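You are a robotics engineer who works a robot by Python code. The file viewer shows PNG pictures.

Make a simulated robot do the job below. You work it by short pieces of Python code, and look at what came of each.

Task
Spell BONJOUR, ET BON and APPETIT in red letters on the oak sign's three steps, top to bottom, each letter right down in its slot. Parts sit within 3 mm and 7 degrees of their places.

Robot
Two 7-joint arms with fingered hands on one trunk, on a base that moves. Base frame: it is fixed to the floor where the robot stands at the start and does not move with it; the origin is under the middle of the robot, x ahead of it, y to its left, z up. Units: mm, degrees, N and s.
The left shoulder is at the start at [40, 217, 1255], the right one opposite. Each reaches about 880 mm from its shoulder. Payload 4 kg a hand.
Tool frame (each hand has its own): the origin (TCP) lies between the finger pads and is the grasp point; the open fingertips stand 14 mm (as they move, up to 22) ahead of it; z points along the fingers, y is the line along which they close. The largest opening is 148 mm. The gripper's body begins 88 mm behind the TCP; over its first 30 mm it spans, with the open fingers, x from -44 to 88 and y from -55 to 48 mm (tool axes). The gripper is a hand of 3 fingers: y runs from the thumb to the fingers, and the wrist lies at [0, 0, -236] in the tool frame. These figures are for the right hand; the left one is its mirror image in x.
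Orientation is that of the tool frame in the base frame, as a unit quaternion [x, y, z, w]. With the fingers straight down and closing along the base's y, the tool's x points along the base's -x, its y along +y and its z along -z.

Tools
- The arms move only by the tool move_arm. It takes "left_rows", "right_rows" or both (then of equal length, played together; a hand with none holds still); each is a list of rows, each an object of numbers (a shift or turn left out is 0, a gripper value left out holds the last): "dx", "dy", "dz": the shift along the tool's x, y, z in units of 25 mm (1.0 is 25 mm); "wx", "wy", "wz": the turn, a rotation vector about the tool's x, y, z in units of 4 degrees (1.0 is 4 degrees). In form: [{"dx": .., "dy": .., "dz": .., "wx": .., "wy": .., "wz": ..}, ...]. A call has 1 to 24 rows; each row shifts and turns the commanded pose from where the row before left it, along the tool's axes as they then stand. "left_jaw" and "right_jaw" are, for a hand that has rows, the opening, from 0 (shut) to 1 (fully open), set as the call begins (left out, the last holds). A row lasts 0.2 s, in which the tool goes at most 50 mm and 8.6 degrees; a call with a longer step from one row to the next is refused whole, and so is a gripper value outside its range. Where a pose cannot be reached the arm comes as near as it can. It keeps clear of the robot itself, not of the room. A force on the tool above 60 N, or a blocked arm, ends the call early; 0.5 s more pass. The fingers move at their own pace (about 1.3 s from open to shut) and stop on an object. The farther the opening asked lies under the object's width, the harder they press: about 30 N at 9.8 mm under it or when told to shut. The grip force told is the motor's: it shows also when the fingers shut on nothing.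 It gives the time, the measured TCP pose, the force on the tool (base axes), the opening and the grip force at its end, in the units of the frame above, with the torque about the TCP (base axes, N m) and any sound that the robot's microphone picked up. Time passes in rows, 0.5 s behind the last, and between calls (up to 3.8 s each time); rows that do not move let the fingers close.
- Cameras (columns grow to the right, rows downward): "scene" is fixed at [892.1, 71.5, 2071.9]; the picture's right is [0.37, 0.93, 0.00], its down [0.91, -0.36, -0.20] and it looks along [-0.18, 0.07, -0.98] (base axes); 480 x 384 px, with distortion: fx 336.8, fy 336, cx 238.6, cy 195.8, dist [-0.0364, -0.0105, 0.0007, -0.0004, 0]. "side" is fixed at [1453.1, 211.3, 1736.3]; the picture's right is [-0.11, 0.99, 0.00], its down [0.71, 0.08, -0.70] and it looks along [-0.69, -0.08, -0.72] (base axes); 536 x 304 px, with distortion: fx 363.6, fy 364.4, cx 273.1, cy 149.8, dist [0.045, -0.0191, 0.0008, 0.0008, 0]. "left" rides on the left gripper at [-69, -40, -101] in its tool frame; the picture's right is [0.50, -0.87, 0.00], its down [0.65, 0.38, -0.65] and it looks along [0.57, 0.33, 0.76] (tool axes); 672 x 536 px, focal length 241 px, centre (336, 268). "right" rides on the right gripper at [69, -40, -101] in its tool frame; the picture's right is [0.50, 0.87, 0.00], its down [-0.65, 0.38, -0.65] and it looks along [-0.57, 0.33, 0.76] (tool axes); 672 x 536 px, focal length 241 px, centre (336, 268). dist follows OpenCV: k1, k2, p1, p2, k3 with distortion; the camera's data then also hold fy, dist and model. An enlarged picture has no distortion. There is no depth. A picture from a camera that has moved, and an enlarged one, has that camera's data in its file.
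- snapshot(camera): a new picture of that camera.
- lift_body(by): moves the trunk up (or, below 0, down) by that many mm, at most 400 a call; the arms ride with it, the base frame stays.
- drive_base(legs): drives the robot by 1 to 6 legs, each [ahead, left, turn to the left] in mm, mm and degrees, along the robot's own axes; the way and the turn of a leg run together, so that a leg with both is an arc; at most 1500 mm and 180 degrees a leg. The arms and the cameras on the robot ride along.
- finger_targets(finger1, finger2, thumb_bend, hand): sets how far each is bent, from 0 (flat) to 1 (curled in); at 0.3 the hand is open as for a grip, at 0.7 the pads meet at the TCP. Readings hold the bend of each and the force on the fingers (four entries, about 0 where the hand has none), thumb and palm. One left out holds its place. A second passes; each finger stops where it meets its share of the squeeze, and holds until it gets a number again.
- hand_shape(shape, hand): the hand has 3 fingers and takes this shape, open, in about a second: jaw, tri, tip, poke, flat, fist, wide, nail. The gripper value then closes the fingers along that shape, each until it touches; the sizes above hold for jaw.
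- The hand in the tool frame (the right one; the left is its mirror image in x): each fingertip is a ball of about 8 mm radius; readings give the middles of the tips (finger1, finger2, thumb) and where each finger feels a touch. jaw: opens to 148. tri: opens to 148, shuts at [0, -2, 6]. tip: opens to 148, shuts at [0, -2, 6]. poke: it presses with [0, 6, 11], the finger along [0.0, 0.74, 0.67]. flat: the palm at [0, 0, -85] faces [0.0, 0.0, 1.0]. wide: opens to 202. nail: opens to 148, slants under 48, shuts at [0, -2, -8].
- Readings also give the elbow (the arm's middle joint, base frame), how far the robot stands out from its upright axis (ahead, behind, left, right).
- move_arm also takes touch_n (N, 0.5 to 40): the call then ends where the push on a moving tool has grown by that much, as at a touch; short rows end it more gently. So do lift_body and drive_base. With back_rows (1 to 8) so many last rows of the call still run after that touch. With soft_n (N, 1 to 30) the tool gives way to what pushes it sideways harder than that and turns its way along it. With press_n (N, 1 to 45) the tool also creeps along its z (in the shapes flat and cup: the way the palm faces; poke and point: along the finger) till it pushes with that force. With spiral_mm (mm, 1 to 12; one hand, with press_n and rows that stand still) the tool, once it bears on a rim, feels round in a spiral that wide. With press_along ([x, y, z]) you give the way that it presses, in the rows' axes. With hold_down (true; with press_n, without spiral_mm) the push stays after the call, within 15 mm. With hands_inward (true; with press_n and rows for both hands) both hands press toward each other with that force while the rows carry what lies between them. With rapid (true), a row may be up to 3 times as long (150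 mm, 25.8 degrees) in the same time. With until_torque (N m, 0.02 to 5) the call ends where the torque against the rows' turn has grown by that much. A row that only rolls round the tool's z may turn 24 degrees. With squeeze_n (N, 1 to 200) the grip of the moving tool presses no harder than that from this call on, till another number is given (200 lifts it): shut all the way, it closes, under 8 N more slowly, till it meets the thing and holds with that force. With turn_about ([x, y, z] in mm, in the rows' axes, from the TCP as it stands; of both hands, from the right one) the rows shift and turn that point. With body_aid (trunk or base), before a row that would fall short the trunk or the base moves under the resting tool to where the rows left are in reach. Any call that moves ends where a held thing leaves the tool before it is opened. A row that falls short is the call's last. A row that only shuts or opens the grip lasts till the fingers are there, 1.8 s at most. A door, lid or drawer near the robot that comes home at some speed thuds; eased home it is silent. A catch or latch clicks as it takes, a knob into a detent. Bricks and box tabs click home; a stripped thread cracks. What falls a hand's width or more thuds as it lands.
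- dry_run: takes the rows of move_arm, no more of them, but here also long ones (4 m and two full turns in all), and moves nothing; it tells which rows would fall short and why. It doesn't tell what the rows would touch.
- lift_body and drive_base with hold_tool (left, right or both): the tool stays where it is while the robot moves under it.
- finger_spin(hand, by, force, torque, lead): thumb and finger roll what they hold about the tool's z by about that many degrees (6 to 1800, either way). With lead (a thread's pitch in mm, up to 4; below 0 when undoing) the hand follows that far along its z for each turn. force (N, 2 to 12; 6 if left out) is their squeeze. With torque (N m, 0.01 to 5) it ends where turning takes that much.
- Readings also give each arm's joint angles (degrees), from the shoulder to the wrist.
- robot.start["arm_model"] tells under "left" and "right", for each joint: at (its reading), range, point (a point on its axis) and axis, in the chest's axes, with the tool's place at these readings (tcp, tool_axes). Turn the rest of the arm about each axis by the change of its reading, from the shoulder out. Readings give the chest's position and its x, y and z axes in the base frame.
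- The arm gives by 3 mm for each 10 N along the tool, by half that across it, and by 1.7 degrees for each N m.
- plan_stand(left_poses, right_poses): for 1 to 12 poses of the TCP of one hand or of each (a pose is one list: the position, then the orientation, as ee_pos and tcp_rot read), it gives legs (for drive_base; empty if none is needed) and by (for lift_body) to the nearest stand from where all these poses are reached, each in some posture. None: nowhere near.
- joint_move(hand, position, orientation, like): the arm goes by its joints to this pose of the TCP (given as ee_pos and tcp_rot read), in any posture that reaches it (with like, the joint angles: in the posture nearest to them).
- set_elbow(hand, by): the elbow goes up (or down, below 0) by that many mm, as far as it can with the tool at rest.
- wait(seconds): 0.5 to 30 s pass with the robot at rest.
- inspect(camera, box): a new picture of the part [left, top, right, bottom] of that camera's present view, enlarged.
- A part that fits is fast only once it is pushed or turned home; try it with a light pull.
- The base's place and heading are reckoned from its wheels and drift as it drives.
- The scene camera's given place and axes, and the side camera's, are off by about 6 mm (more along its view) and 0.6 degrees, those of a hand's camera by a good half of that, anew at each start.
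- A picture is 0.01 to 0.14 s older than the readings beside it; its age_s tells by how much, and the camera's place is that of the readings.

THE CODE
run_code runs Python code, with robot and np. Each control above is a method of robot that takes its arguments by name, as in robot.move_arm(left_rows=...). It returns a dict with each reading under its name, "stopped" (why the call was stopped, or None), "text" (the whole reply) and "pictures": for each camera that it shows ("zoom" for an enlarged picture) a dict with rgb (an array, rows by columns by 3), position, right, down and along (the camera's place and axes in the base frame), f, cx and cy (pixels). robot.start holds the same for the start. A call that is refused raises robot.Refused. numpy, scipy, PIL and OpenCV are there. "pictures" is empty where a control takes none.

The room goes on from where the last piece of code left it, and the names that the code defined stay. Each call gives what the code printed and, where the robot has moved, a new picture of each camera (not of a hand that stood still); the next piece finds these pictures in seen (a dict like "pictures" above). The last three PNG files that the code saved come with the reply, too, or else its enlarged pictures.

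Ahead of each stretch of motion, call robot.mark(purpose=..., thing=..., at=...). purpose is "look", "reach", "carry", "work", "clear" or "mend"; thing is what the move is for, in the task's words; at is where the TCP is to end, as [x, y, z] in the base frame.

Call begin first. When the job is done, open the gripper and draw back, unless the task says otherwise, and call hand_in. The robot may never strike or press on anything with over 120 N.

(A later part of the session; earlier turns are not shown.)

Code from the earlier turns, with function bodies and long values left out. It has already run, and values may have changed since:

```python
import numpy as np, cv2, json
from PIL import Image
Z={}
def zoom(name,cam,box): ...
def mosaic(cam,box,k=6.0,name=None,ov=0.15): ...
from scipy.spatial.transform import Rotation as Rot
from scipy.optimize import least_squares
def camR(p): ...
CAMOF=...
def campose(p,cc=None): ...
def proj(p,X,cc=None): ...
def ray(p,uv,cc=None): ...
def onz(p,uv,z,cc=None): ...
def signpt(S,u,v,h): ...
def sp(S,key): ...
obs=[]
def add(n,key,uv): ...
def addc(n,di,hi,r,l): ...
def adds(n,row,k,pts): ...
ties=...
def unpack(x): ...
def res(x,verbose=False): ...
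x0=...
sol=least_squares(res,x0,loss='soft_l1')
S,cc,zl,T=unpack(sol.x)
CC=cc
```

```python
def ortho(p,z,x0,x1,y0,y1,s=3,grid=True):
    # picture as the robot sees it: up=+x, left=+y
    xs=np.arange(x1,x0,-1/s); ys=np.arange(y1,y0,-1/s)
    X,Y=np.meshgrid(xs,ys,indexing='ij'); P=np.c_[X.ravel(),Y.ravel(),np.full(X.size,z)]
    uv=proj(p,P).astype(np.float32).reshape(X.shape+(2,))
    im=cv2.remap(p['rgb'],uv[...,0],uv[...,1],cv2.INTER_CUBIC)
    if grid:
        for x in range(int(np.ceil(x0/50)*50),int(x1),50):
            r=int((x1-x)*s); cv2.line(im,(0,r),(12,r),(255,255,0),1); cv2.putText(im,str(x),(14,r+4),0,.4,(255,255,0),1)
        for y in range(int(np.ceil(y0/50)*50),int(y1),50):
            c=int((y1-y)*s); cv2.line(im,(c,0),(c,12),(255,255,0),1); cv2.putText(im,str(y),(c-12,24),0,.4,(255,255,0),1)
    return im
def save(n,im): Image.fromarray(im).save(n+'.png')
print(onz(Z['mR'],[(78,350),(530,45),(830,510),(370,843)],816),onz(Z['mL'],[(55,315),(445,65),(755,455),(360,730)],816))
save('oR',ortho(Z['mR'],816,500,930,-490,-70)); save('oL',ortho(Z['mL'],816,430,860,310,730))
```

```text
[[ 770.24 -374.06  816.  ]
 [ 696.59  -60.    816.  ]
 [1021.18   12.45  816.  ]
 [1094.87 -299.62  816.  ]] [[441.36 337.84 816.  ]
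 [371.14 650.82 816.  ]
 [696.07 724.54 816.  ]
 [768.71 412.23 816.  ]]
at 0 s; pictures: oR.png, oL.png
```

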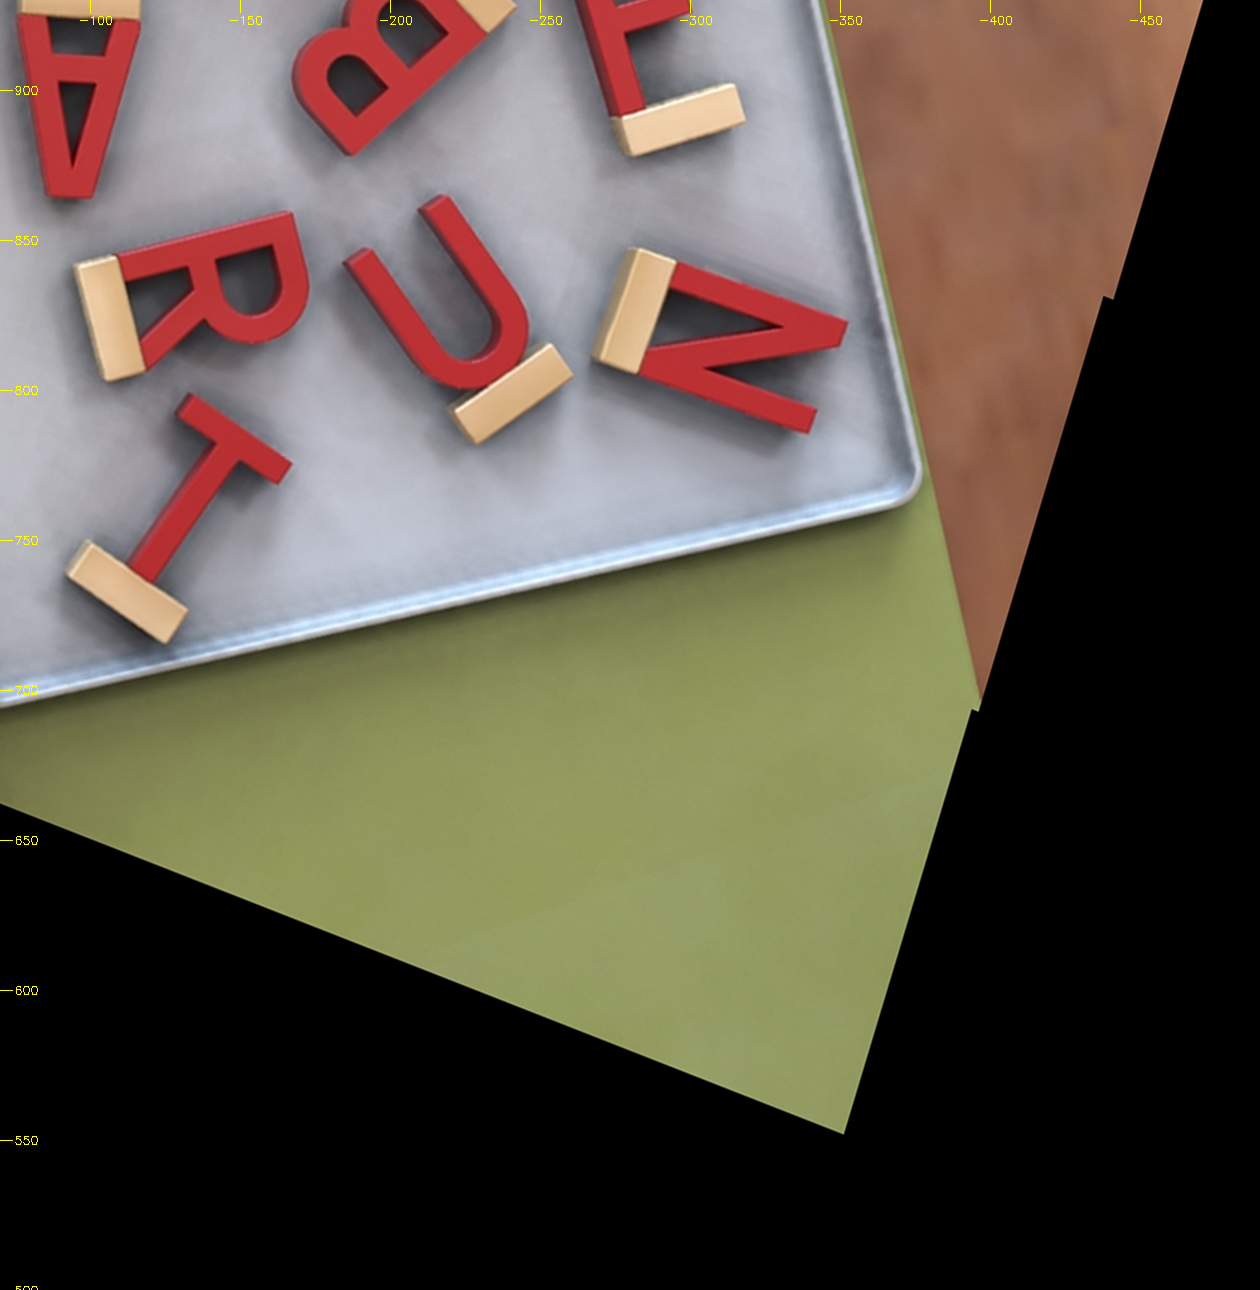

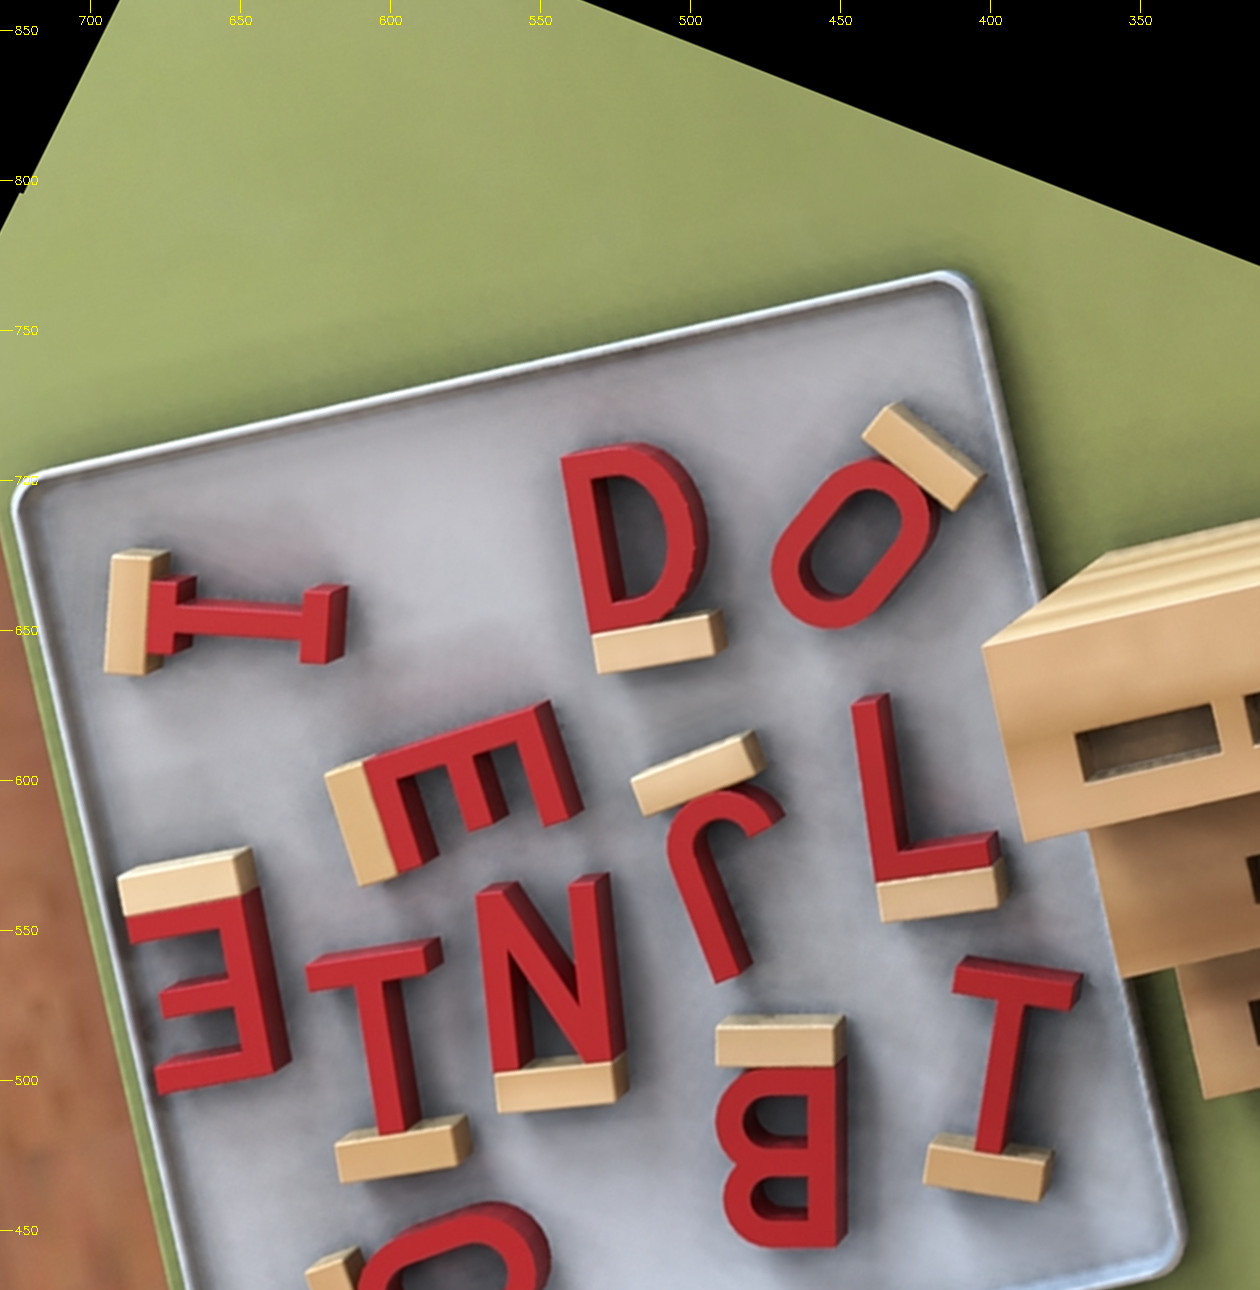

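```python
save('oR',ortho(Z['mR'],816,680,1110,-390,30,s=2.5))
m=mosaic('side',[200,0,370,65],name='dH'); m['cam']='side'
m=mosaic('scene',[85,0,285,140],name='mH'); m['cam']='scene'
```

```text
at 0 s; pictures: oR.png, dH.png, mH.png
```

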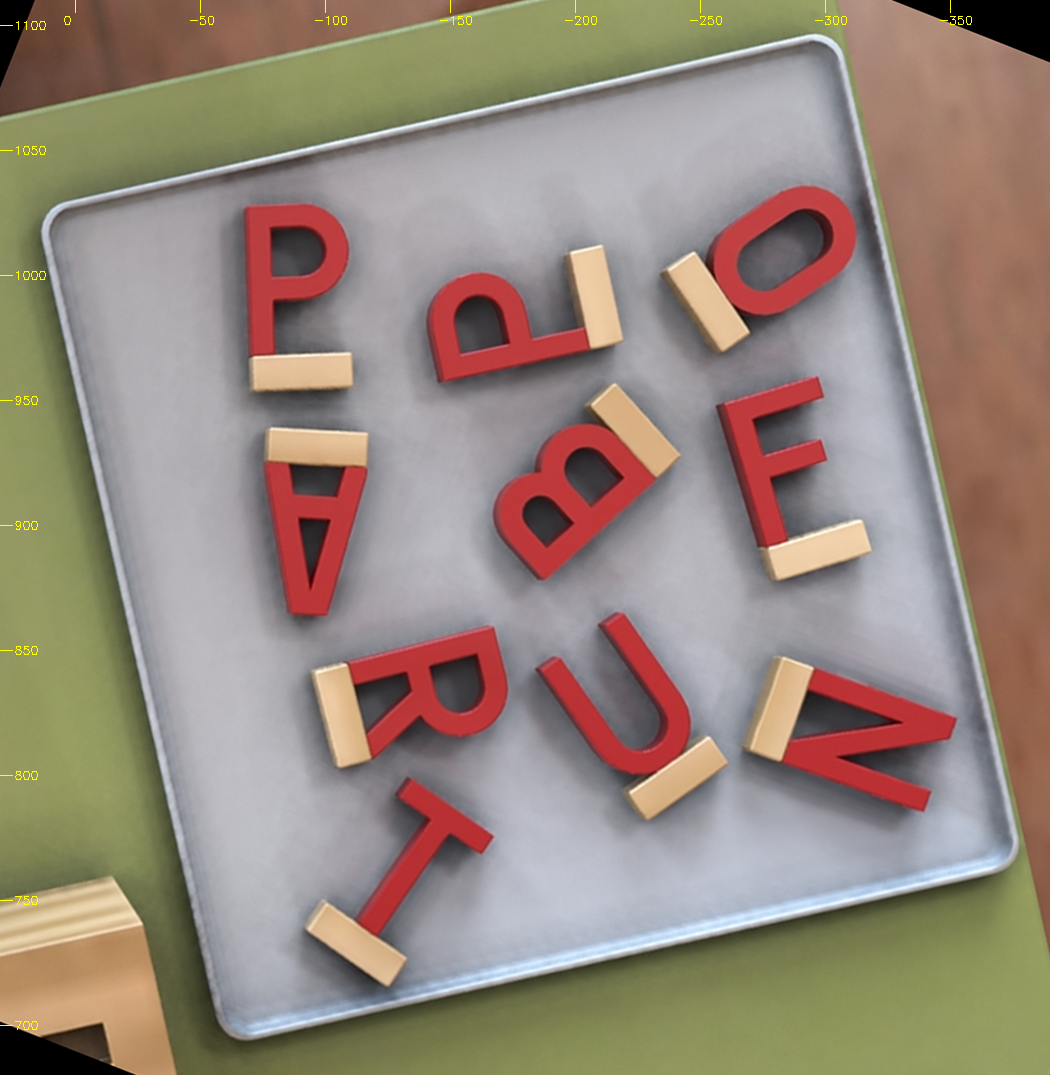

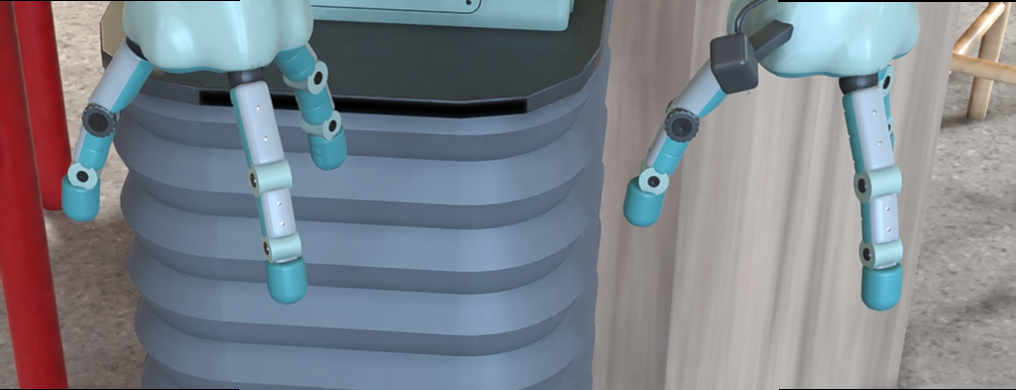

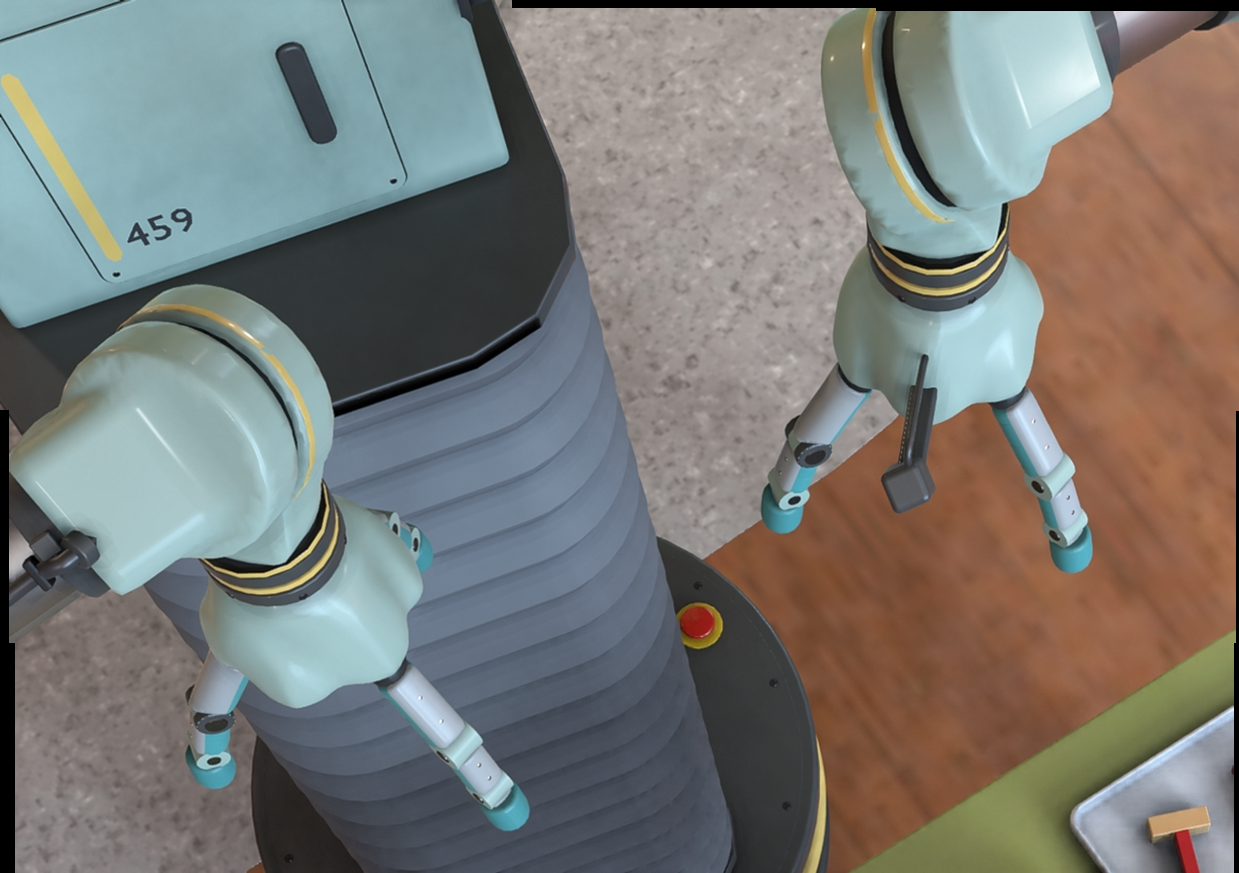

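```python
def oRpt(c,r): return np.array([1110-r/2.5,30-c/2.5])
def oLpt(c,r): return np.array([860-r/3,730-c/3])
# foot's lower-left and lower-right corners (upper face), in the letter's own reading
raw={'P1':(oRpt(251,391),oRpt(353,387)),'A':(oRpt(368,433),oRpt(268,428)),'P2':(oRpt(623,343),oRpt(602,245)),'O1':(oRpt(664,272),oRpt(721,352)),
'B1':(oRpt(680,455),oRpt(614,383)),'F':(oRpt(775,581),oRpt(872,551)),'R':(oRpt(312,671),oRpt(337,768)),'U':(oRpt(647,820),oRpt(728,763)),'N1':(oRpt(780,656),oRpt(745,749)),'T1':(oRpt(306,927),oRpt(388,987)),
'I':(oLpt(112,555),oLpt(104,673)),'D':(oLpt(597,674),oLpt(714,655)),'O2':(oLpt(979,482),oLpt(888,405)),'E1':(oLpt(324,774),oLpt(361,886)),'J':(oLpt(742,739),oLpt(631,781)),'L':(oLpt(882,922),oLpt(999,907)),
'E2':(oLpt(235,857),oLpt(118,879)),'T2':(oLpt(341,1183),oLpt(458,1164)),'N2':(oLpt(498,1113),oLpt(616,1104)),'B2':(oLpt(835,1024),oLpt(716,1024)),'T3':(oLpt(923,1184),oLpt(1041,1202)),
'O3':tuple(onz(Z['mL'],[(455,160),(413,120)],816)[:,:2])}
LP={}
for k,(a,b) in raw.items():
    X=(b-a)/np.linalg.norm(b-a); Y=np.array([-X[1],X[0]]); o=(a+b)/2+14*Y
    LP[k]=np.array([o[0],o[1],np.degrees(np.arctan2(X[1],X[0]))])
def lview(p,pose,z=816,s=4,m=(32,22,68)):
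    a=np.radians(pose[2]); X=np.array([np.cos(a),np.sin(a)]); Y=np.array([-X[1],X[0]])
    xs=np.arange(-m[0],m[0],1/s); ys=np.arange(m[2],-m[1],-1/s); A,B=np.meshgrid(xs,ys)
    P=pose[:2]+A.reshape(-1,1)*X+B.reshape(-1,1)*Y
    uv=proj(p,np.c_[P,np.full(len(P),z)]).astype(np.float32).reshape(A.shape+(2,))
    im=cv2.remap(p['rgb'],uv[...,0],uv[...,1],cv2.INTER_CUBIC)
    for x in range(-20,21,10):
        for y in range(0,61,10): cv2.circle(im,(int((x+m[0])*s),int((m[2]-y)*s)),1,(0,255,0),-1)
    return im
RT=['P1','A','P2','O1','B1','F','R','U','N1','T1']
def sheet(ims,n):
    while len(ims)%n: ims.append(np.zeros_like(ims[0]))
    return np.vstack([np.hstack(ims[i:i+n]) for i in range(0,len(ims),n)])
save('a',sheet([lview(Z['mR'],LP[k],s=5) for k in ['P1','A','O1','B1','R','U','N1','T1']],4))
save('b',sheet([lview(Z['mL'],LP[k],s=5) for k in ['I','E1','J','O3']]+[lview(Z['lL'],LP[k],s=5) for k in ['B2','E1','J','T3']],4))
print(onz(robot.start['pictures']['scene']|{'cam':'scene'},[(83,231),(318,80),(410,199),(163,366)],801.5))
```

```text
[[ 566.83 -422.63  801.5 ]
 [ 320.36  651.71  801.5 ]
 [ 905.58  775.74  801.5 ]
 [1119.52 -295.99  801.5 ]]
at 0 s; pictures: a.png, b.png
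```

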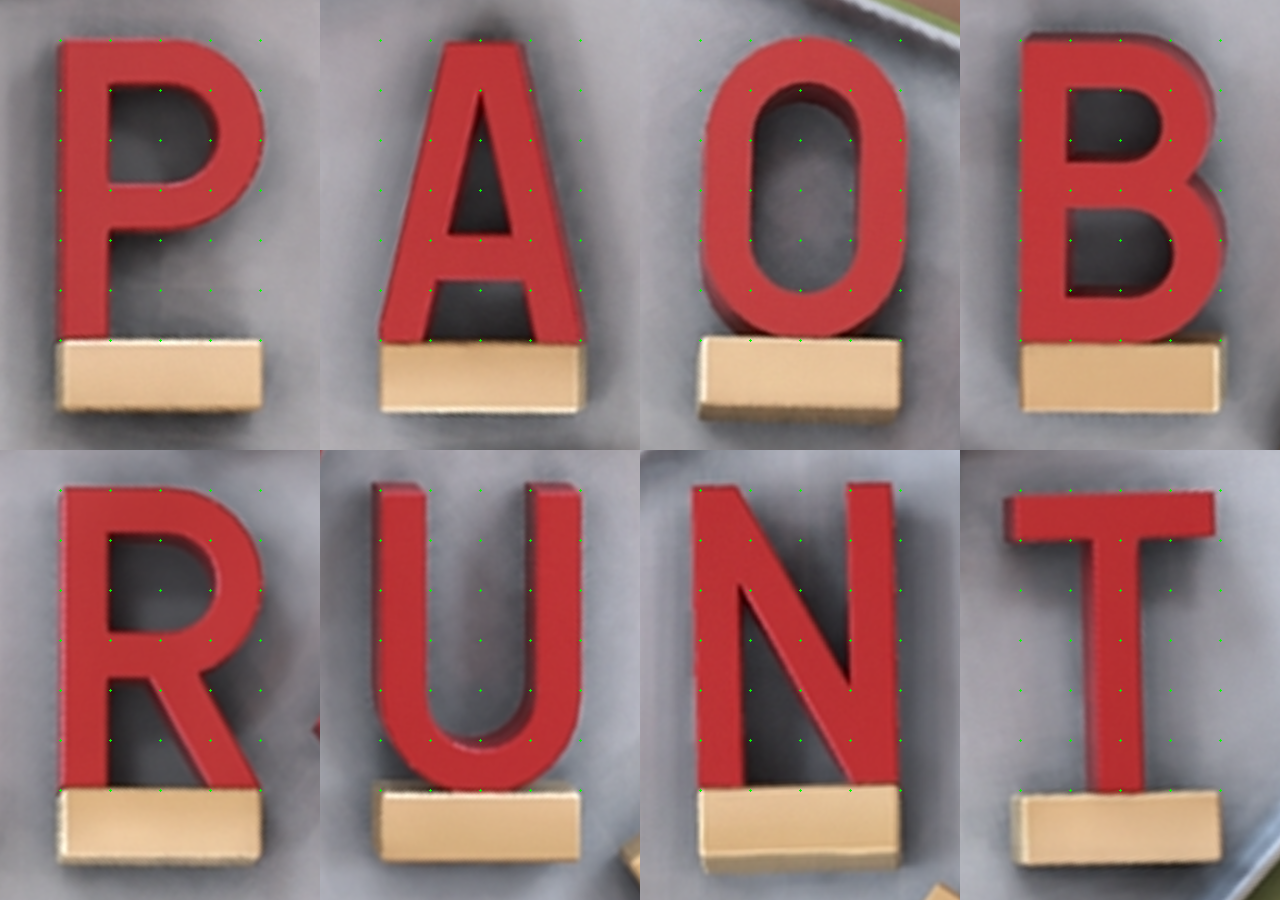

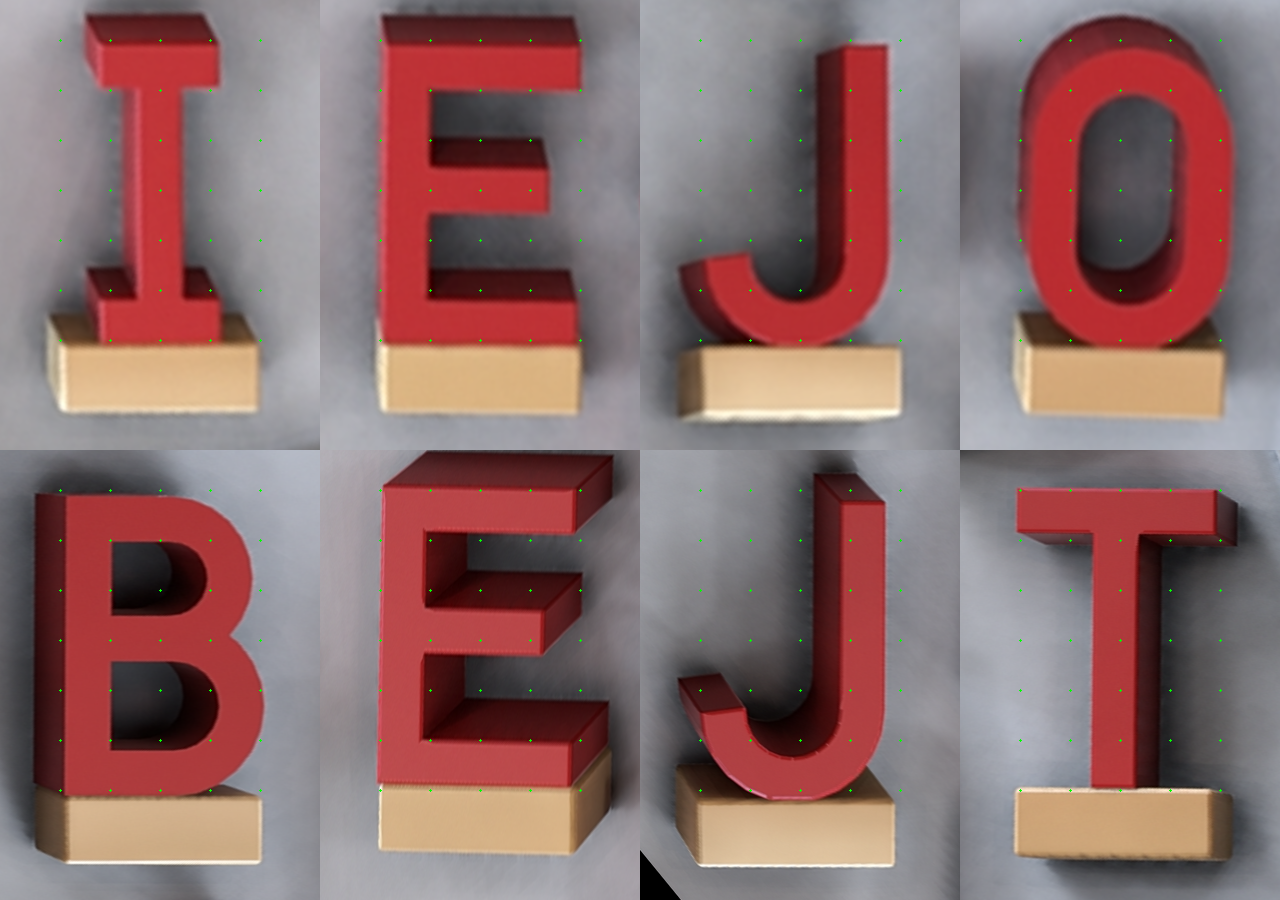

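```python
from scipy import ndimage as ndi
def arc(c,R,a0,a1,n=16): 
    a=np.radians(np.linspace(a0,a1,n)); return [(c[0]+R*np.cos(t),c[1]+R*np.sin(t)) for t in a]
GL={}
Phole=[(-11,31)]+arc((1,41),10,-90,90)+[(-11,51)]
GL['P']=[[(-20,0),(-11,0),(-11,22)]+arc((1,41),19,-90,90)+[(-20,60)],Phole]
GL['R']=[[(-20,0),(-11,0),(-11,22),(-2,22),(10,0),(20,0)]+arc((1,41),19,-70,90)+[(-20,60)],Phole]
GL['A']=[[(-20,0),(-10.8,0),(-8.3,12),(8.3,12),(10.8,0),(20,0),(7.5,60),(-7.5,60)],[(-6.4,21),(6.4,21),(0,51.5)]]
GL['O']=[arc((0,20),20,180,360)+arc((0,40),20,0,180),arc((0,20),11,180,360)+arc((0,40),11,0,180)]
GL['B']=[[(-20,0)]+arc((2,18),18,-90,51)+arc((1,43.5),16.5,-42,90)[1:]+[(-20,60)],[(-11,36)]+arc((1,43.5),7.5,-90,90)+[(-11,51)],[(-11,9)]+arc((2,18),9,-90,90)+[(-11,27)]]
GL['U']=[arc((0,20),20,180,360)+[(20,60),(11,60)]+arc((0,20),11,360,180)+[(-11,60),(-20,60)]]
GL['N']=[[(-20,0),(-11,0),(-11,41),(11,0),(20,0),(20,60),(11,60),(11,19),(-11,60),(-20,60)]]
GL['T']=[[(-4.5,0),(4.5,0),(4.5,51),(20,51),(20,60),(-20,60),(-20,51),(-4.5,51)]]
GL['I']=[[(-12,0),(12,0),(12,9),(4.5,9),(4.5,51),(12,51),(12,60),(-12,60),(-12,51),(-4.5,51),(-4.5,9),(-12,9)]]
GL['E']=[[(-20,0),(20,0),(20,9),(-11,9),(-11,25.5),(14,25.5),(14,34.5),(-11,34.5),(-11,51),(20,51),(20,60),(-20,60)]]
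GL['F']=[[(-20,0),(-11,0),(-11,25.5),(14,25.5),(14,34.5),(-11,34.5),(-11,51),(20,51),(20,60),(-20,60)]]
GL['L']=[[(-20,0),(20,0),(20,9),(-11,9),(-11,60),(-20,60)]]
GL['J']=[arc((0,18),18,180,360)+[(18,60),(9,60)]+arc((0,18),9,360,180)]
GL['D']=[[(-20,0)]+arc((-4,24),24,-90,0)+arc((-4,36),24,0,90)+[(-20,60)],[(-11,9)]+arc((-4,24),15,-90,0)+arc((-4,36),15,0,90)+[(-11,51)]]
FOOT=[(-20,-14),(20,-14),(20,0),(-20,0)]; TH=13.0
GS=8; GX0,GY0=-70,-65; GW,GH=140*GS,175*GS
def mkmask(polys,foot):
    m=np.zeros((GH,GW),np.uint8)
    f=lambda P:np.round((np.array(P,float)-[GX0,GY0])*GS*16).astype(np.int32)
    cv2.fillPoly(m,[f(polys[0])],1,shift=4)
    for h in polys[1:]: cv2.fillPoly(m,[f(h)],0,shift=4)
    if foot: cv2.fillPoly(m,[f(FOOT)],1,shift=4)
    return m
def mksdf(m): return ((ndi.distance_transform_edt(1-m)-ndi.distance_transform_edt(m))/GS).astype(np.float32)
SDF={k:mksdf(mkmask(v,True)) for k,v in GL.items()}; SDR={k:mksdf(mkmask(v,False)) for k,v in GL.items()}
def sdf(g,xy,red=False):
    xy=np.asarray(xy,float); sh=xy.shape[:-1]; q=xy.reshape(-1,2)
    return ndi.map_coordinates((SDR if red else SDF)[g],[(q[:,1]-GY0)*GS,(q[:,0]-GX0)*GS],order=1,mode='nearest').reshape(sh)
def edges(g,step=1.5):
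    P=[];D=[];K=[]
    for pi,poly in enumerate(GL[g]+[FOOT]):
        foot=pi==len(GL[g]); poly=np.array(poly,float); n=len(poly)
        for i in range(n):
            a,b=poly[i],poly[(i+1)%n]; L=np.linalg.norm(b-a)
            if L<1e-3: continue
            d=(b-a)/L; m=max(1,int(round((L-(2 if L>6 else 0))/step))); ts=(np.arange(m)+.5)/m*(L-2)+1 if L>6 else (np.arange(m)+.5)/m*L
            for t in ts:
                q=a+d*t
                for z in (0,-TH): P.append([q[0],q[1],z]);D.append([d[0],d[1],0]);K.append(foot)
            c=poly[i-1]; e=(a-c)/max(1e-6,np.linalg.norm(a-c))
            if e@d<.8:
                for z in np.arange(-TH+2,-1,step): P.append([a[0],a[1],z]);D.append([0,0,1]);K.append(foot)
    return np.array(P),np.array(D),np.array(K)
ED={g:edges(g) for g in GL}
def raylabel(g,C,Q):
    # C camera in letter frame, Q points on rays; label of the first hit: 0 none,1 red,2 wood
    d=Q-C; zs=np.linspace(0,-TH,40) if C[2]>0 else np.linspace(-TH,0,40)
    t=(zs[None,:]-C[2])/d[:,2:3]; xy=C[:2]+t[...,None]*d[:,None,:2]
    s=sdf(g,xy)<0; hit=s.any(1); i=s.argmax(1); y=xy[np.arange(len(Q)),i,1]
    return np.where(hit,np.where(y>0,1,2),0)
def visible(g,C,P):
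    d=C-P; d=d/np.linalg.norm(d,axis=1)[:,None]; ts=np.linspace(.8,70,90)
    X=P[:,None,:]+ts[None,:,None]*d[:,None,:]
    return ~((sdf(g,X[...,:2])<-.15)&(X[...,2]<-.05)&(X[...,2]>-TH+.05)).any(1)
def samp(im,uv): return cv2.remap(im,uv[...,0].astype(np.float32),uv[...,1].astype(np.float32),cv2.INTER_LINEAR,borderValue=0)
def isred(c): 
    c=c.astype(np.float32); return (c[...,0]>1.75*c[...,1])&(c[...,0]>1.45*c[...,2])&(c[...,2]>.72*c[...,1])&(c[...,0]>25)
def matches(g,R,t,p,rng,mode='red',occ=None):
    P,D,K=ED[g]; C0,_=campose(p); C=(C0-t)@R
    v=visible(g,C,P); P,D,K=P[v],D[v],K[v]
    if occ is not None:
        v=~occ(C0,P@R.T+t); P,D,K=P[v],D[v],K[v]
    W=P@R.T+t; uv=proj(p,W); d2=proj(p,(P+D*.5)@R.T+t)-uv; n=np.c_[-d2[:,1],d2[:,0]]; n/=np.linalg.norm(n,axis=1)[:,None]+1e-9
    sc=np.median(np.linalg.norm(proj(p,W+p['right'])-uv,axis=1))  # px per mm
    lab=[]
    for s in(-1,1):
        c,d=ray(p,uv+s*n*sc*.6); lab.append(raylabel(g,C,(c+d*100-t)@R))
    h,w=p['rgb'].shape[:2]; ok=(uv[:,0]>5)&(uv[:,0]<w-5)&(uv[:,1]>5)&(uv[:,1]<h-5)
    if mode=='red': sel=ok&((lab[0]==1)!=(lab[1]==1))
    else: sel=ok&(((lab[0]==1)!=(lab[1]==1))|((lab[0]==2)!=(lab[1]==2))|((lab[0]==1)&(lab[1]==1)&(P[:,2]==0)&(C[2]>0)))
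    n=np.where((lab[1]==1)[:,None]&(lab[0]!=1)[:,None],-n,n)   # from red to outside
    redsil=((lab[0]==1)!=(lab[1]==1))[sel]; P,uv,n=P[sel],uv[sel],n[sel]
    if len(P)==0: return P,uv,n,sc
    st=max(.5,sc*.06); ts=np.arange(-rng*sc-4*st,rng*sc+4*st+1e-6,st)
    if 'f32' not in p: p['f32']=cv2.GaussianBlur(p['rgb'].astype(np.float32),(0,0),max(.8,sc*.08))
    pr=samp(p['f32'],uv[:,None,:]+ts[None,:,None]*n[:,None,:])
    gr=np.linalg.norm(pr[:,2:]-pr[:,:-2],axis=2); tm=ts[1:-1]
    k=max(3,int(round(max(2.5,.45*sc)/st))); rd=isred(pr); idx=np.arange(1,len(ts)-1)
    valid=rd[:,np.clip(idx-k,0,len(ts)-1)]&~rd[:,np.clip(idx+k,0,len(ts)-1)]
    valid=np.where(redsil[:,None],valid,True)
    pk=np.zeros_like(valid); pk[:,1:-1]=(gr[:,1:-1]>=gr[:,2:])&(gr[:,1:-1]>=gr[:,:-2])
    scv=gr*valid*pk*np.exp(-.5*(tm/(rng*sc))**2*2); j=scv.argmax(1); good=scv.max(1)>2.5*st*(1 if sc<5 else .5)
    j=np.clip(j,1,len(tm)-2); ii=np.arange(len(j)); a,b,c=gr[ii,j-1],gr[ii,j],gr[ii,j+1]
    off=tm[j]+st*np.clip(.5*(a-c)/np.minimum(a-2*b+c,-1e-6),-1,1)
    return P[good],(uv+off[:,None]*n)[good],n[good],sc
def fitletter(g,R,t,pics,dof=(0,1,2,3,4,5),rngs=(4,2.5,1.5,1,.7),occ=None,prior=None,allfrom=1.1,wts=None):
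    dof=list(dof); R0,t0=R.copy(),t.copy(); piv=np.array([0,30,-6.])
    def pose(x):
        v=np.zeros(6); v[dof]=x; Rn=R0@Rot.from_rotvec(np.radians(v[3:])).as_matrix(); return Rn,t0+R0@(v[:3]+piv)-Rn@piv
    x=np.zeros(len(dof))
    for rng in rngs:
        R,t=pose(x); M=[matches(g,R,t,p,rng,'red' if rng>allfrom else 'all',occ) for p in pics]
        def f(x):
            R,t=pose(x); r=[((proj(p,P@R.T+t)-uv)*n).sum(1)/sc*(1 if wts is None else wts[i]) for i,(p,(P,uv,n,sc)) in enumerate(zip(pics,M)) if len(P)]
            r.append(x*(.01 if prior is None else np.array(prior)[dof]))
            return np.concatenate(r)
        s=least_squares(f,x,loss='cauchy',f_scale=max(.15,rng*.25)); x=s.x
    R,t=pose(x); r=f(x)[:-len(dof)]
    return R,t,dict(n=[len(m[0]) for m in M],med=float(np.median(np.abs(r))),x=x)
def flat(pose,z): return Rot.from_euler('z',pose[2],degrees=True).as_matrix(),np.array([pose[0],pose[1],z])
def overlay(g,R,t,p,im=None,col=(0,255,0)):
    if im is None: im=p['rgb'].copy()
    P,D,K=ED[g]; C=(campose(p)[0]-t)@R; P=P[visible(g,C,P)]
    for u in proj(p,P@R.T+t): cv2.circle(im,(int(round(u[0])),int(round(u[1]))),1 if p['f']<1500 else 0,col,-1)
    return im
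LT={}
ims={n:Z[n]['rgb'].copy() for n in ['mR','dR','mL','dL','lL']}
import time; t_=time.time()
for k in LP:
    g=k[0]; ns=['mR','dR'] if k in RT else ['mL','dL']
    R,t,inf=fitletter(g,*flat(LP[k],816),[Z[n] for n in ns],dof=(0,1,2,5))
    LT[k]=(R,t); print(k,t,round(np.degrees(np.arctan2(R[1,0],R[0,0])),1),inf)
    for n in ns+([] if k in RT else ['lL']): overlay(g,R,t,Z[n],ims[n])
print(time.time()-t_)
for n in ['dR','dL','lL']: save('v'+n,ims[n])
```

```text
P1 [968.71 -91.51 816.04] -87.8 {'n': [289, 317], 'med': 0.1762472933489237, 'x': array([ 1.28,  0.27,  0.04, -0.01])}
A [924.4  -97.28 816.7 ] 86.3 {'n': [292, 312], 'med': 0.2822933228706477, 'x': array([-0.3 , -0.63,  0.7 , -0.85])}
P2 [ 990.17 -201.78  816.55] 12.3 {'n': [323, 307], 'med': 0.2018275866121842, 'x': array([ 0.47, -0.61,  0.55,  0.21])}
O1 [ 993.24 -259.03  817.05] -145.6 {'n': [356, 355], 'med': 0.25163514104704654, 'x': array([ 1.02,  0.46,  1.05, -1.11])}
B1 [ 933.3  -219.14  816.61] 42.1 {'n': [345, 393], 'med': 0.22788359242842632, 'x': array([ 0.04, -0.73,  0.61, -0.42])}
F [ 897.12 -295.81  816.56] -73.4 {'n': [315, 334], 'med': 0.25604563640430344, 'x': array([ 0.86, -0.03,  0.56, -0.57])}
R [ 825.72 -114.04  815.6 ] -166.1 {'n': [329, 333], 'med': 0.2515323018587243, 'x': array([ 0.42,  0.67, -0.4 , -0.52])}
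U [ 804.17 -237.76  815.12] -55.0 {'n': [335, 363], 'med': 0.17817961633731122, 'x': array([ 0.36, -1.02, -0.88, -0.16])}
N1 [ 824.26 -289.36  816.26] 160.6 {'n': [387, 364], 'med': 0.13850804577414452, 'x': array([-1.24,  1.11,  0.26,  1.18])}
T1 [ 737.97 -117.02  815.54] -124.9 {'n': [302, 272], 'med': 0.17798210987962038, 'x': array([-0.39, -0.46, -0.46,  1.28])}
I [654.17 681.4  814.02] 176.3 {'n': [267, 268], 'med': 0.3041662476283826, 'x': array([ 0.19, -1.35, -1.98,  0.21])}
D [651.85 514.16 814.3 ] -79.8 {'n': [352, 335], 'med': 0.2681006529855028, 'x': array([-1.01, -0.4 , -1.7 ,  1.  ])}
O2 [701.59 428.15 814.86] 51.0 {'n': [323, 336], 'med': 0.15874445692665906, 'x': array([-0.4 ,  0.08, -1.14,  1.29])}
E1 [586.32 604.24 813.54] -162.4 {'n': [384, 371], 'med': 0.2564665531208455, 'x': array([ 1.14, -2.06, -2.46, -0.64])}
J [594.11 497.21 813.94] 111.3 {'n': [263, 247], 'med': 0.26525061961614405, 'x': array([ 0.42, -0.86, -2.06,  0.62])}
L [568.25 419.07 814.12] -82.2 {'n': [270, 265], 'med': 0.19071789834866681, 'x': array([-1.15, -0.7 , -1.88,  0.5 ])}
E2 [557.36 669.99 814.51] 100.7 {'n': [352, 355], 'med': 0.3273792601635656, 'x': array([ 1.29, -0.71, -1.49,  0.02])}
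T2 [481.5  600.19 813.67] -81.0 {'n': [256, 271], 'med': 0.2137285202416128, 'x': array([-1.16, -0.96, -2.33, -0.24])}
N2 [503.84 546.7  813.86] -84.2 {'n': [389, 377], 'med': 0.19924686909552616, 'x': array([-2.09, -0.52, -2.14,  1.43])}
B2 [503.63 472.19 814.28] 90.2 {'n': [353, 274], 'med': 0.15380549796865875, 'x': array([ 0.59,  1.04, -1.72,  0.19])}
T3 [475.53 401.32 814.39] -99.0 {'n': [270, 225], 'med': 0.21203990919079743, 'x': array([-0.5 , -0.75, -1.61, -0.3 ])}
O3 [421.28 610.02 814.15] -160.6 {'n': [344, 336], 'med': 0.22624806909510242, 'x': array([ 2.41, -2.45, -1.85, -1.86])}
10.195620059967041
at 0 s; pictures: vdR.png, vdL.png, vlL.png
```

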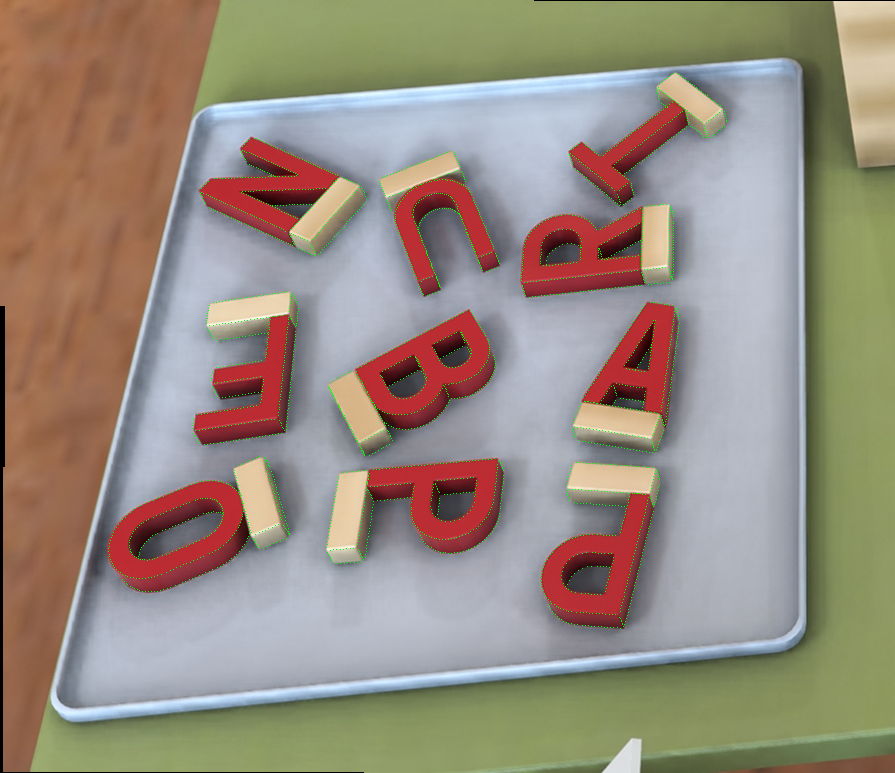

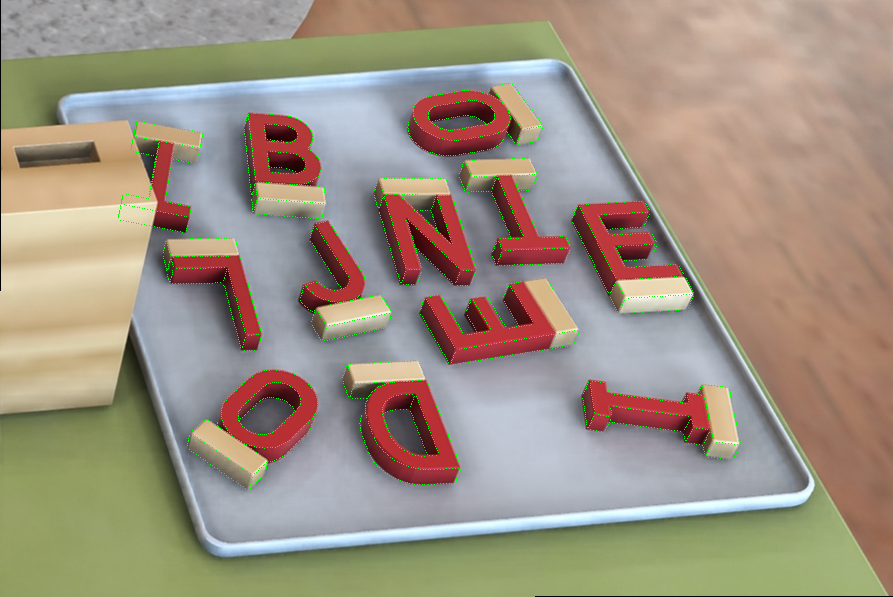

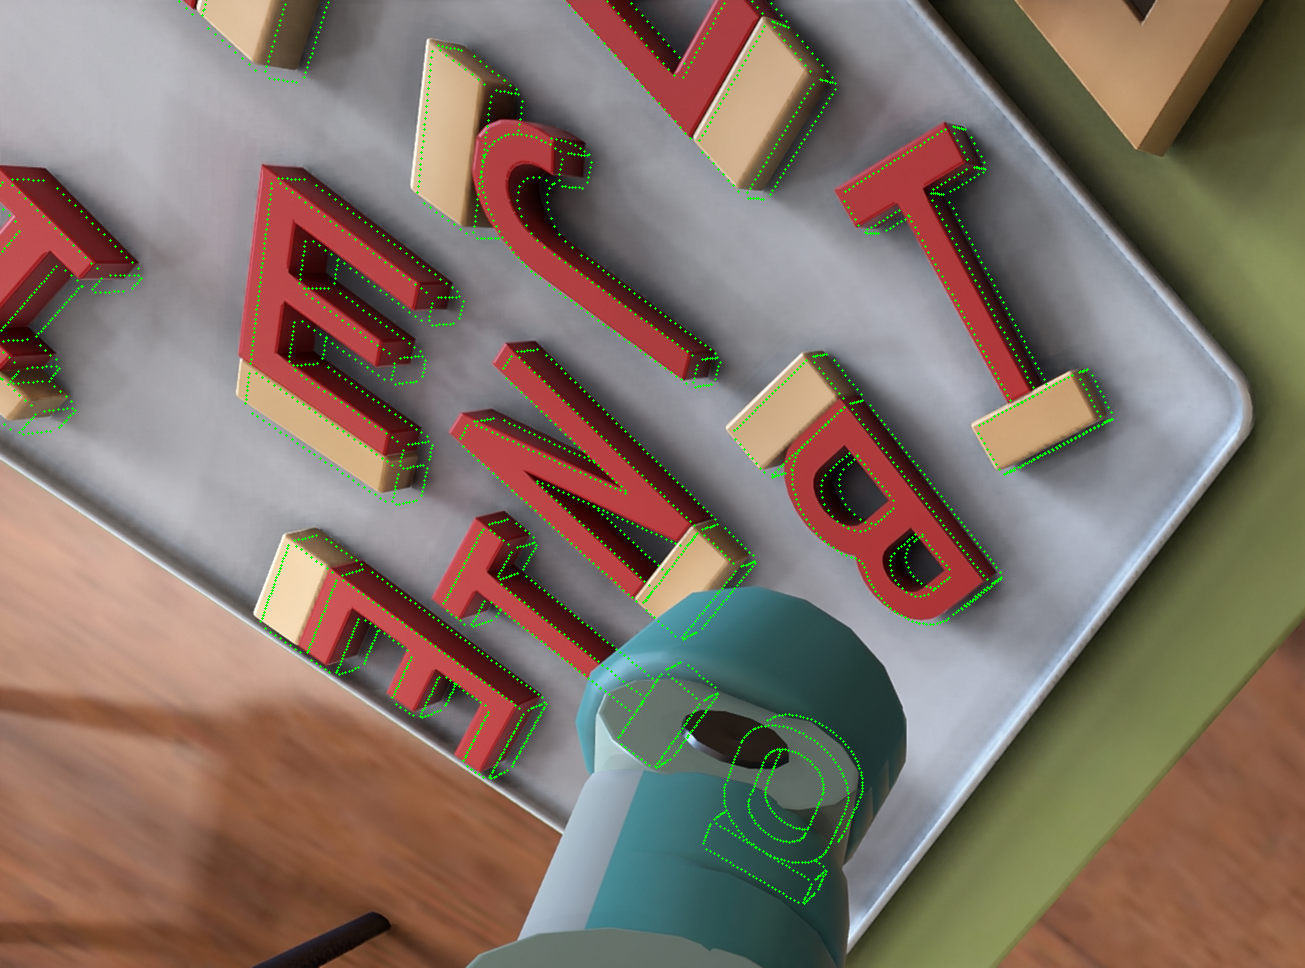

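```python
SLOTK={0:[3,2,1,0,-1,-2,-3],1:[2.5,1.5,-.5,-1.5,-2.5],2:[3,2,1,0,-1,-2,-3]}
def sign_edges():
    E=[]
    prof=[(0,0),(0,1),(1,1),(1,2),(2,2),(2,3),(3,3),(3,0)]
    for di,hi in prof:
        if hi>0 and (di,hi) not in[(1,1),(2,2)]: E.append((('c',-1,di,hi),('c',1,di,hi),60))
    for s in(-1,1):
        for a,b in zip(prof[:-1],prof[1:]): E.append((('c',s)+a,('c',s)+b,12))
    for row in range(3):
        for k in SLOTK[row]:
            c=[('s',row,k,su,sv) for su,sv in[(-1,-1),(1,-1),(1,1),(-1,1)]]
            for i in range(4): E.append((c[i],c[(i+1)%4],8 if i%2==0 else 4))
    keys=list({k for e in E for k in e[:2]}); ia=[];ib=[];tt=[]
    for a,b,n in E:
        for t in (np.arange(n)+1)/(n+1): ia.append(keys.index(a));ib.append(keys.index(b));tt.append(t)
    return keys,np.array(ia),np.array(ib),np.array(tt)
SE=sign_edges()
def signpts(S,idx=slice(None)):
    keys,ia,ib,tt=SE; Kp=np.array([sp(S,k) for k in keys]); A,B=Kp[ia[idx]],Kp[ib[idx]]
    return A+(B-A)*tt[idx][:,None],(B-A)/np.linalg.norm(B-A,axis=1)[:,None]
def tosign(S,X):
    a=np.radians(S[2]); d=X-np.array([S[0],S[1],S[3]])
    return np.stack([-d[...,0]*np.sin(a)+d[...,1]*np.cos(a),d[...,0]*np.cos(a)+d[...,1]*np.sin(a),d[...,2]],-1)
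def insign(S,X,m=.3):
    q=tosign(S,X); u,v,h=q[...,0],q[...,1],q[...,2]
    top=np.where(v>S[5]+S[6]+m,S[10],np.where(v>S[5]+m,S[9],S[8]))
    return (abs(u)<S[4]/2-m)&(v>m)&(v<S[5]+S[6]+S[7]-m)&(h<top-m)
def iswood(c):
    c=c.astype(np.float32); return (c[...,0]>1.08*c[...,1])&(c[...,1]>1.02*c[...,2])&(c[...,0]<2.1*c[...,1])
def signmatches(S,p,rng,occ=None):
    P,D=signpts(S); C,Rc=campose(p); d=C-P; dist=np.linalg.norm(d,axis=1); d=d/dist[:,None]
    ok=~insign(S,P[:,None]+np.r_[1.5,3,5,8,np.arange(12,200,6)][None,:,None]*d[:,None]).any(1)&((P-C)@Rc[:,2]>20)
    uv=proj(p,P); h,w=p['rgb'].shape[:2]; ok&=(uv[:,0]>8)&(uv[:,0]<w-8)&(uv[:,1]>8)&(uv[:,1]<h-8)
    if occ is not None and ok.any(): ok[ok]=~occ(C,P[ok])
    idx=np.where(ok)[0]; P,D,uv=P[idx],D[idx],uv[idx]
    if len(idx)==0: return idx,uv,uv,np.zeros(0)
    d2=proj(p,P+D*.5)-uv; n=np.c_[-d2[:,1],d2[:,0]]; n/=np.linalg.norm(n,axis=1)[:,None]
    sc=p['f']/((P-C)@Rc[:,2]); tm=np.linspace(-rng,rng,61)
    if 'g32' not in p: p['g32']=cv2.GaussianBlur(p['rgb'].astype(np.float32),(0,0),1.0)
    q=uv[:,None]+tm[None,:,None]*(n*sc[:,None])[:,None]
    a=samp(p['g32'],q+n[:,None]*1.);b=samp(p['g32'],q-n[:,None]*1.); gr=np.linalg.norm(a-b,axis=2)
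    pk=np.zeros(gr.shape,bool); pk[:,1:-1]=(gr[:,1:-1]>=gr[:,2:])&(gr[:,1:-1]>=gr[:,:-2])
    a=samp(p['g32'],q+n[:,None]*4.);b=samp(p['g32'],q-n[:,None]*4.)
    teal=lambda c:(c[...,2]>c[...,0]*1.15)&(c[...,1]>c[...,0]*1.15)
    sv=gr*pk*(iswood(a)|iswood(b))*~(teal(a)|teal(b)|isred(a)|isred(b))*np.exp(-(tm/rng)**2); j=sv.argmax(1); good=sv.max(1)>7
    return idx[good],q[np.arange(len(j)),j][good],n[good],sc[good]
Z['rL']['cam']='right'
names=list(LP); pose3={k:np.array([LT[k][1][0],LT[k][1][1],np.degrees(np.arctan2(LT[k][0][1,0],LT[k][0][0,0]))]) for k in names}
zl=815.; CAMS=['scene','side','right','left']
for it,rng in enumerate([3.5,2,1.2,.9]):
    LM=[]
    for i,k in enumerate(names):
        for n in (['mR','dR','r_R'] if k in RT else ['mL','dL','lL','rL']):
            if n=='r_R' and k not in('T1','R','A','P1'): continue
            if n=='rL' and k not in('T3','J','D','L'): continue
            if n=='lL' and k not in('T3','J','B2','E1','N2','E2'): continue
            m=matches(k[0],*flat(pose3[k],zl),Z[n],rng,'red' if it<2 else 'all')
            if len(m[0]): LM.append((i,n,m))
    SM=[(n,signmatches(S,Z[n],rng)) for n in['mS','dS','rS','lL']]
    def f(x):
        S_=x[:15]; cc={k:x[15+6*i:21+6*i] for i,k in enumerate(CAMS)}; z,th=x[39:41]; ps=x[41:].reshape(-1,3); r=[]
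        for i,n,(P,uv,nn,sc) in LM:
            R,t=flat(ps[i],z); r.append(((proj(Z[n],(P*[1,1,th/TH])@R.T+t,cc)-uv)*nn).sum(1)/sc*.5)
        Ps,_=signpts(S_)
        for n,(idx,uv,nn,sc) in SM: r.append(((proj(Z[n],Ps[idx],cc)-uv)*nn).sum(1)/sc)
        for k,c in cc.items():
            s=1 if k in('scene','side') else .55
            r.append(.3*np.r_[c[:3]/(np.array([4,4,7])*s),c[3:]/(.4*s)])
        r.append([(ps[0,0]*0+S_[4]-390)*0])
        return np.concatenate(r)
    x0=np.r_[S,np.concatenate([CC[k] for k in CAMS]),zl,12.5,np.concatenate([pose3[k] for k in names])]
    sol=least_squares(f,x0,loss='soft_l1',f_scale=.3,max_nfev=12,x_scale='jac'); x=sol.x
    S=x[:15]; CC={k:x[15+6*i:21+6*i] for i,k in enumerate(CAMS)}; zl=x[39]; pose3={k:x[41+3*i:44+3*i] for i,k in enumerate(names)}
    print(rng,np.median(abs(sol.fun)),S,x[39:41])
print(CC)
```

```text
3.5 0.08463668764666829 [539.49 135.4   12.48 799.14 390.13  60.09  60.21  59.08  30.56  95.69 160.97  41.47  15.01  51.05  20.98] [815.91  13.57]
2 0.07984649284386153 [ 539.45  135.51   12.47  950.19  389.81   60.02   60.17   59.01 -120.42  -55.35    9.85   41.42   15.     51.02   20.95] [815.97  13.57]
1.2 0.10331044759803447 [   538.95    136.02     12.46 -24955.61    391.03     60.27     60.37     59.16  25784.25  25849.48  25914.86     41.58     15.06     51.18     21.02] [814.7   13.47]
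0.9 0.09889058287635208 [   539.27    136.35     12.47 -42835.16    391.02     60.2      60.32     59.13  43663.63  43728.92  43794.3      41.58     15.07     51.18     20.99] [814.6   13.48]
{'scene': array([-1.58,  1.39,  3.91,  0.11,  0.17, -0.34]), 'side': array([-1.05,  1.15, -2.22, -0.07, -0.11,  0.14]), 'right': array([-1.89, -0.32, -1.73,  0.16,  0.05,  0.21]), 'left': array([-2.41,  2.29,  4.55, -0.01, -0.19, -0.7 ])}
at 0 s; pictures: none, as the robot has not moved
```

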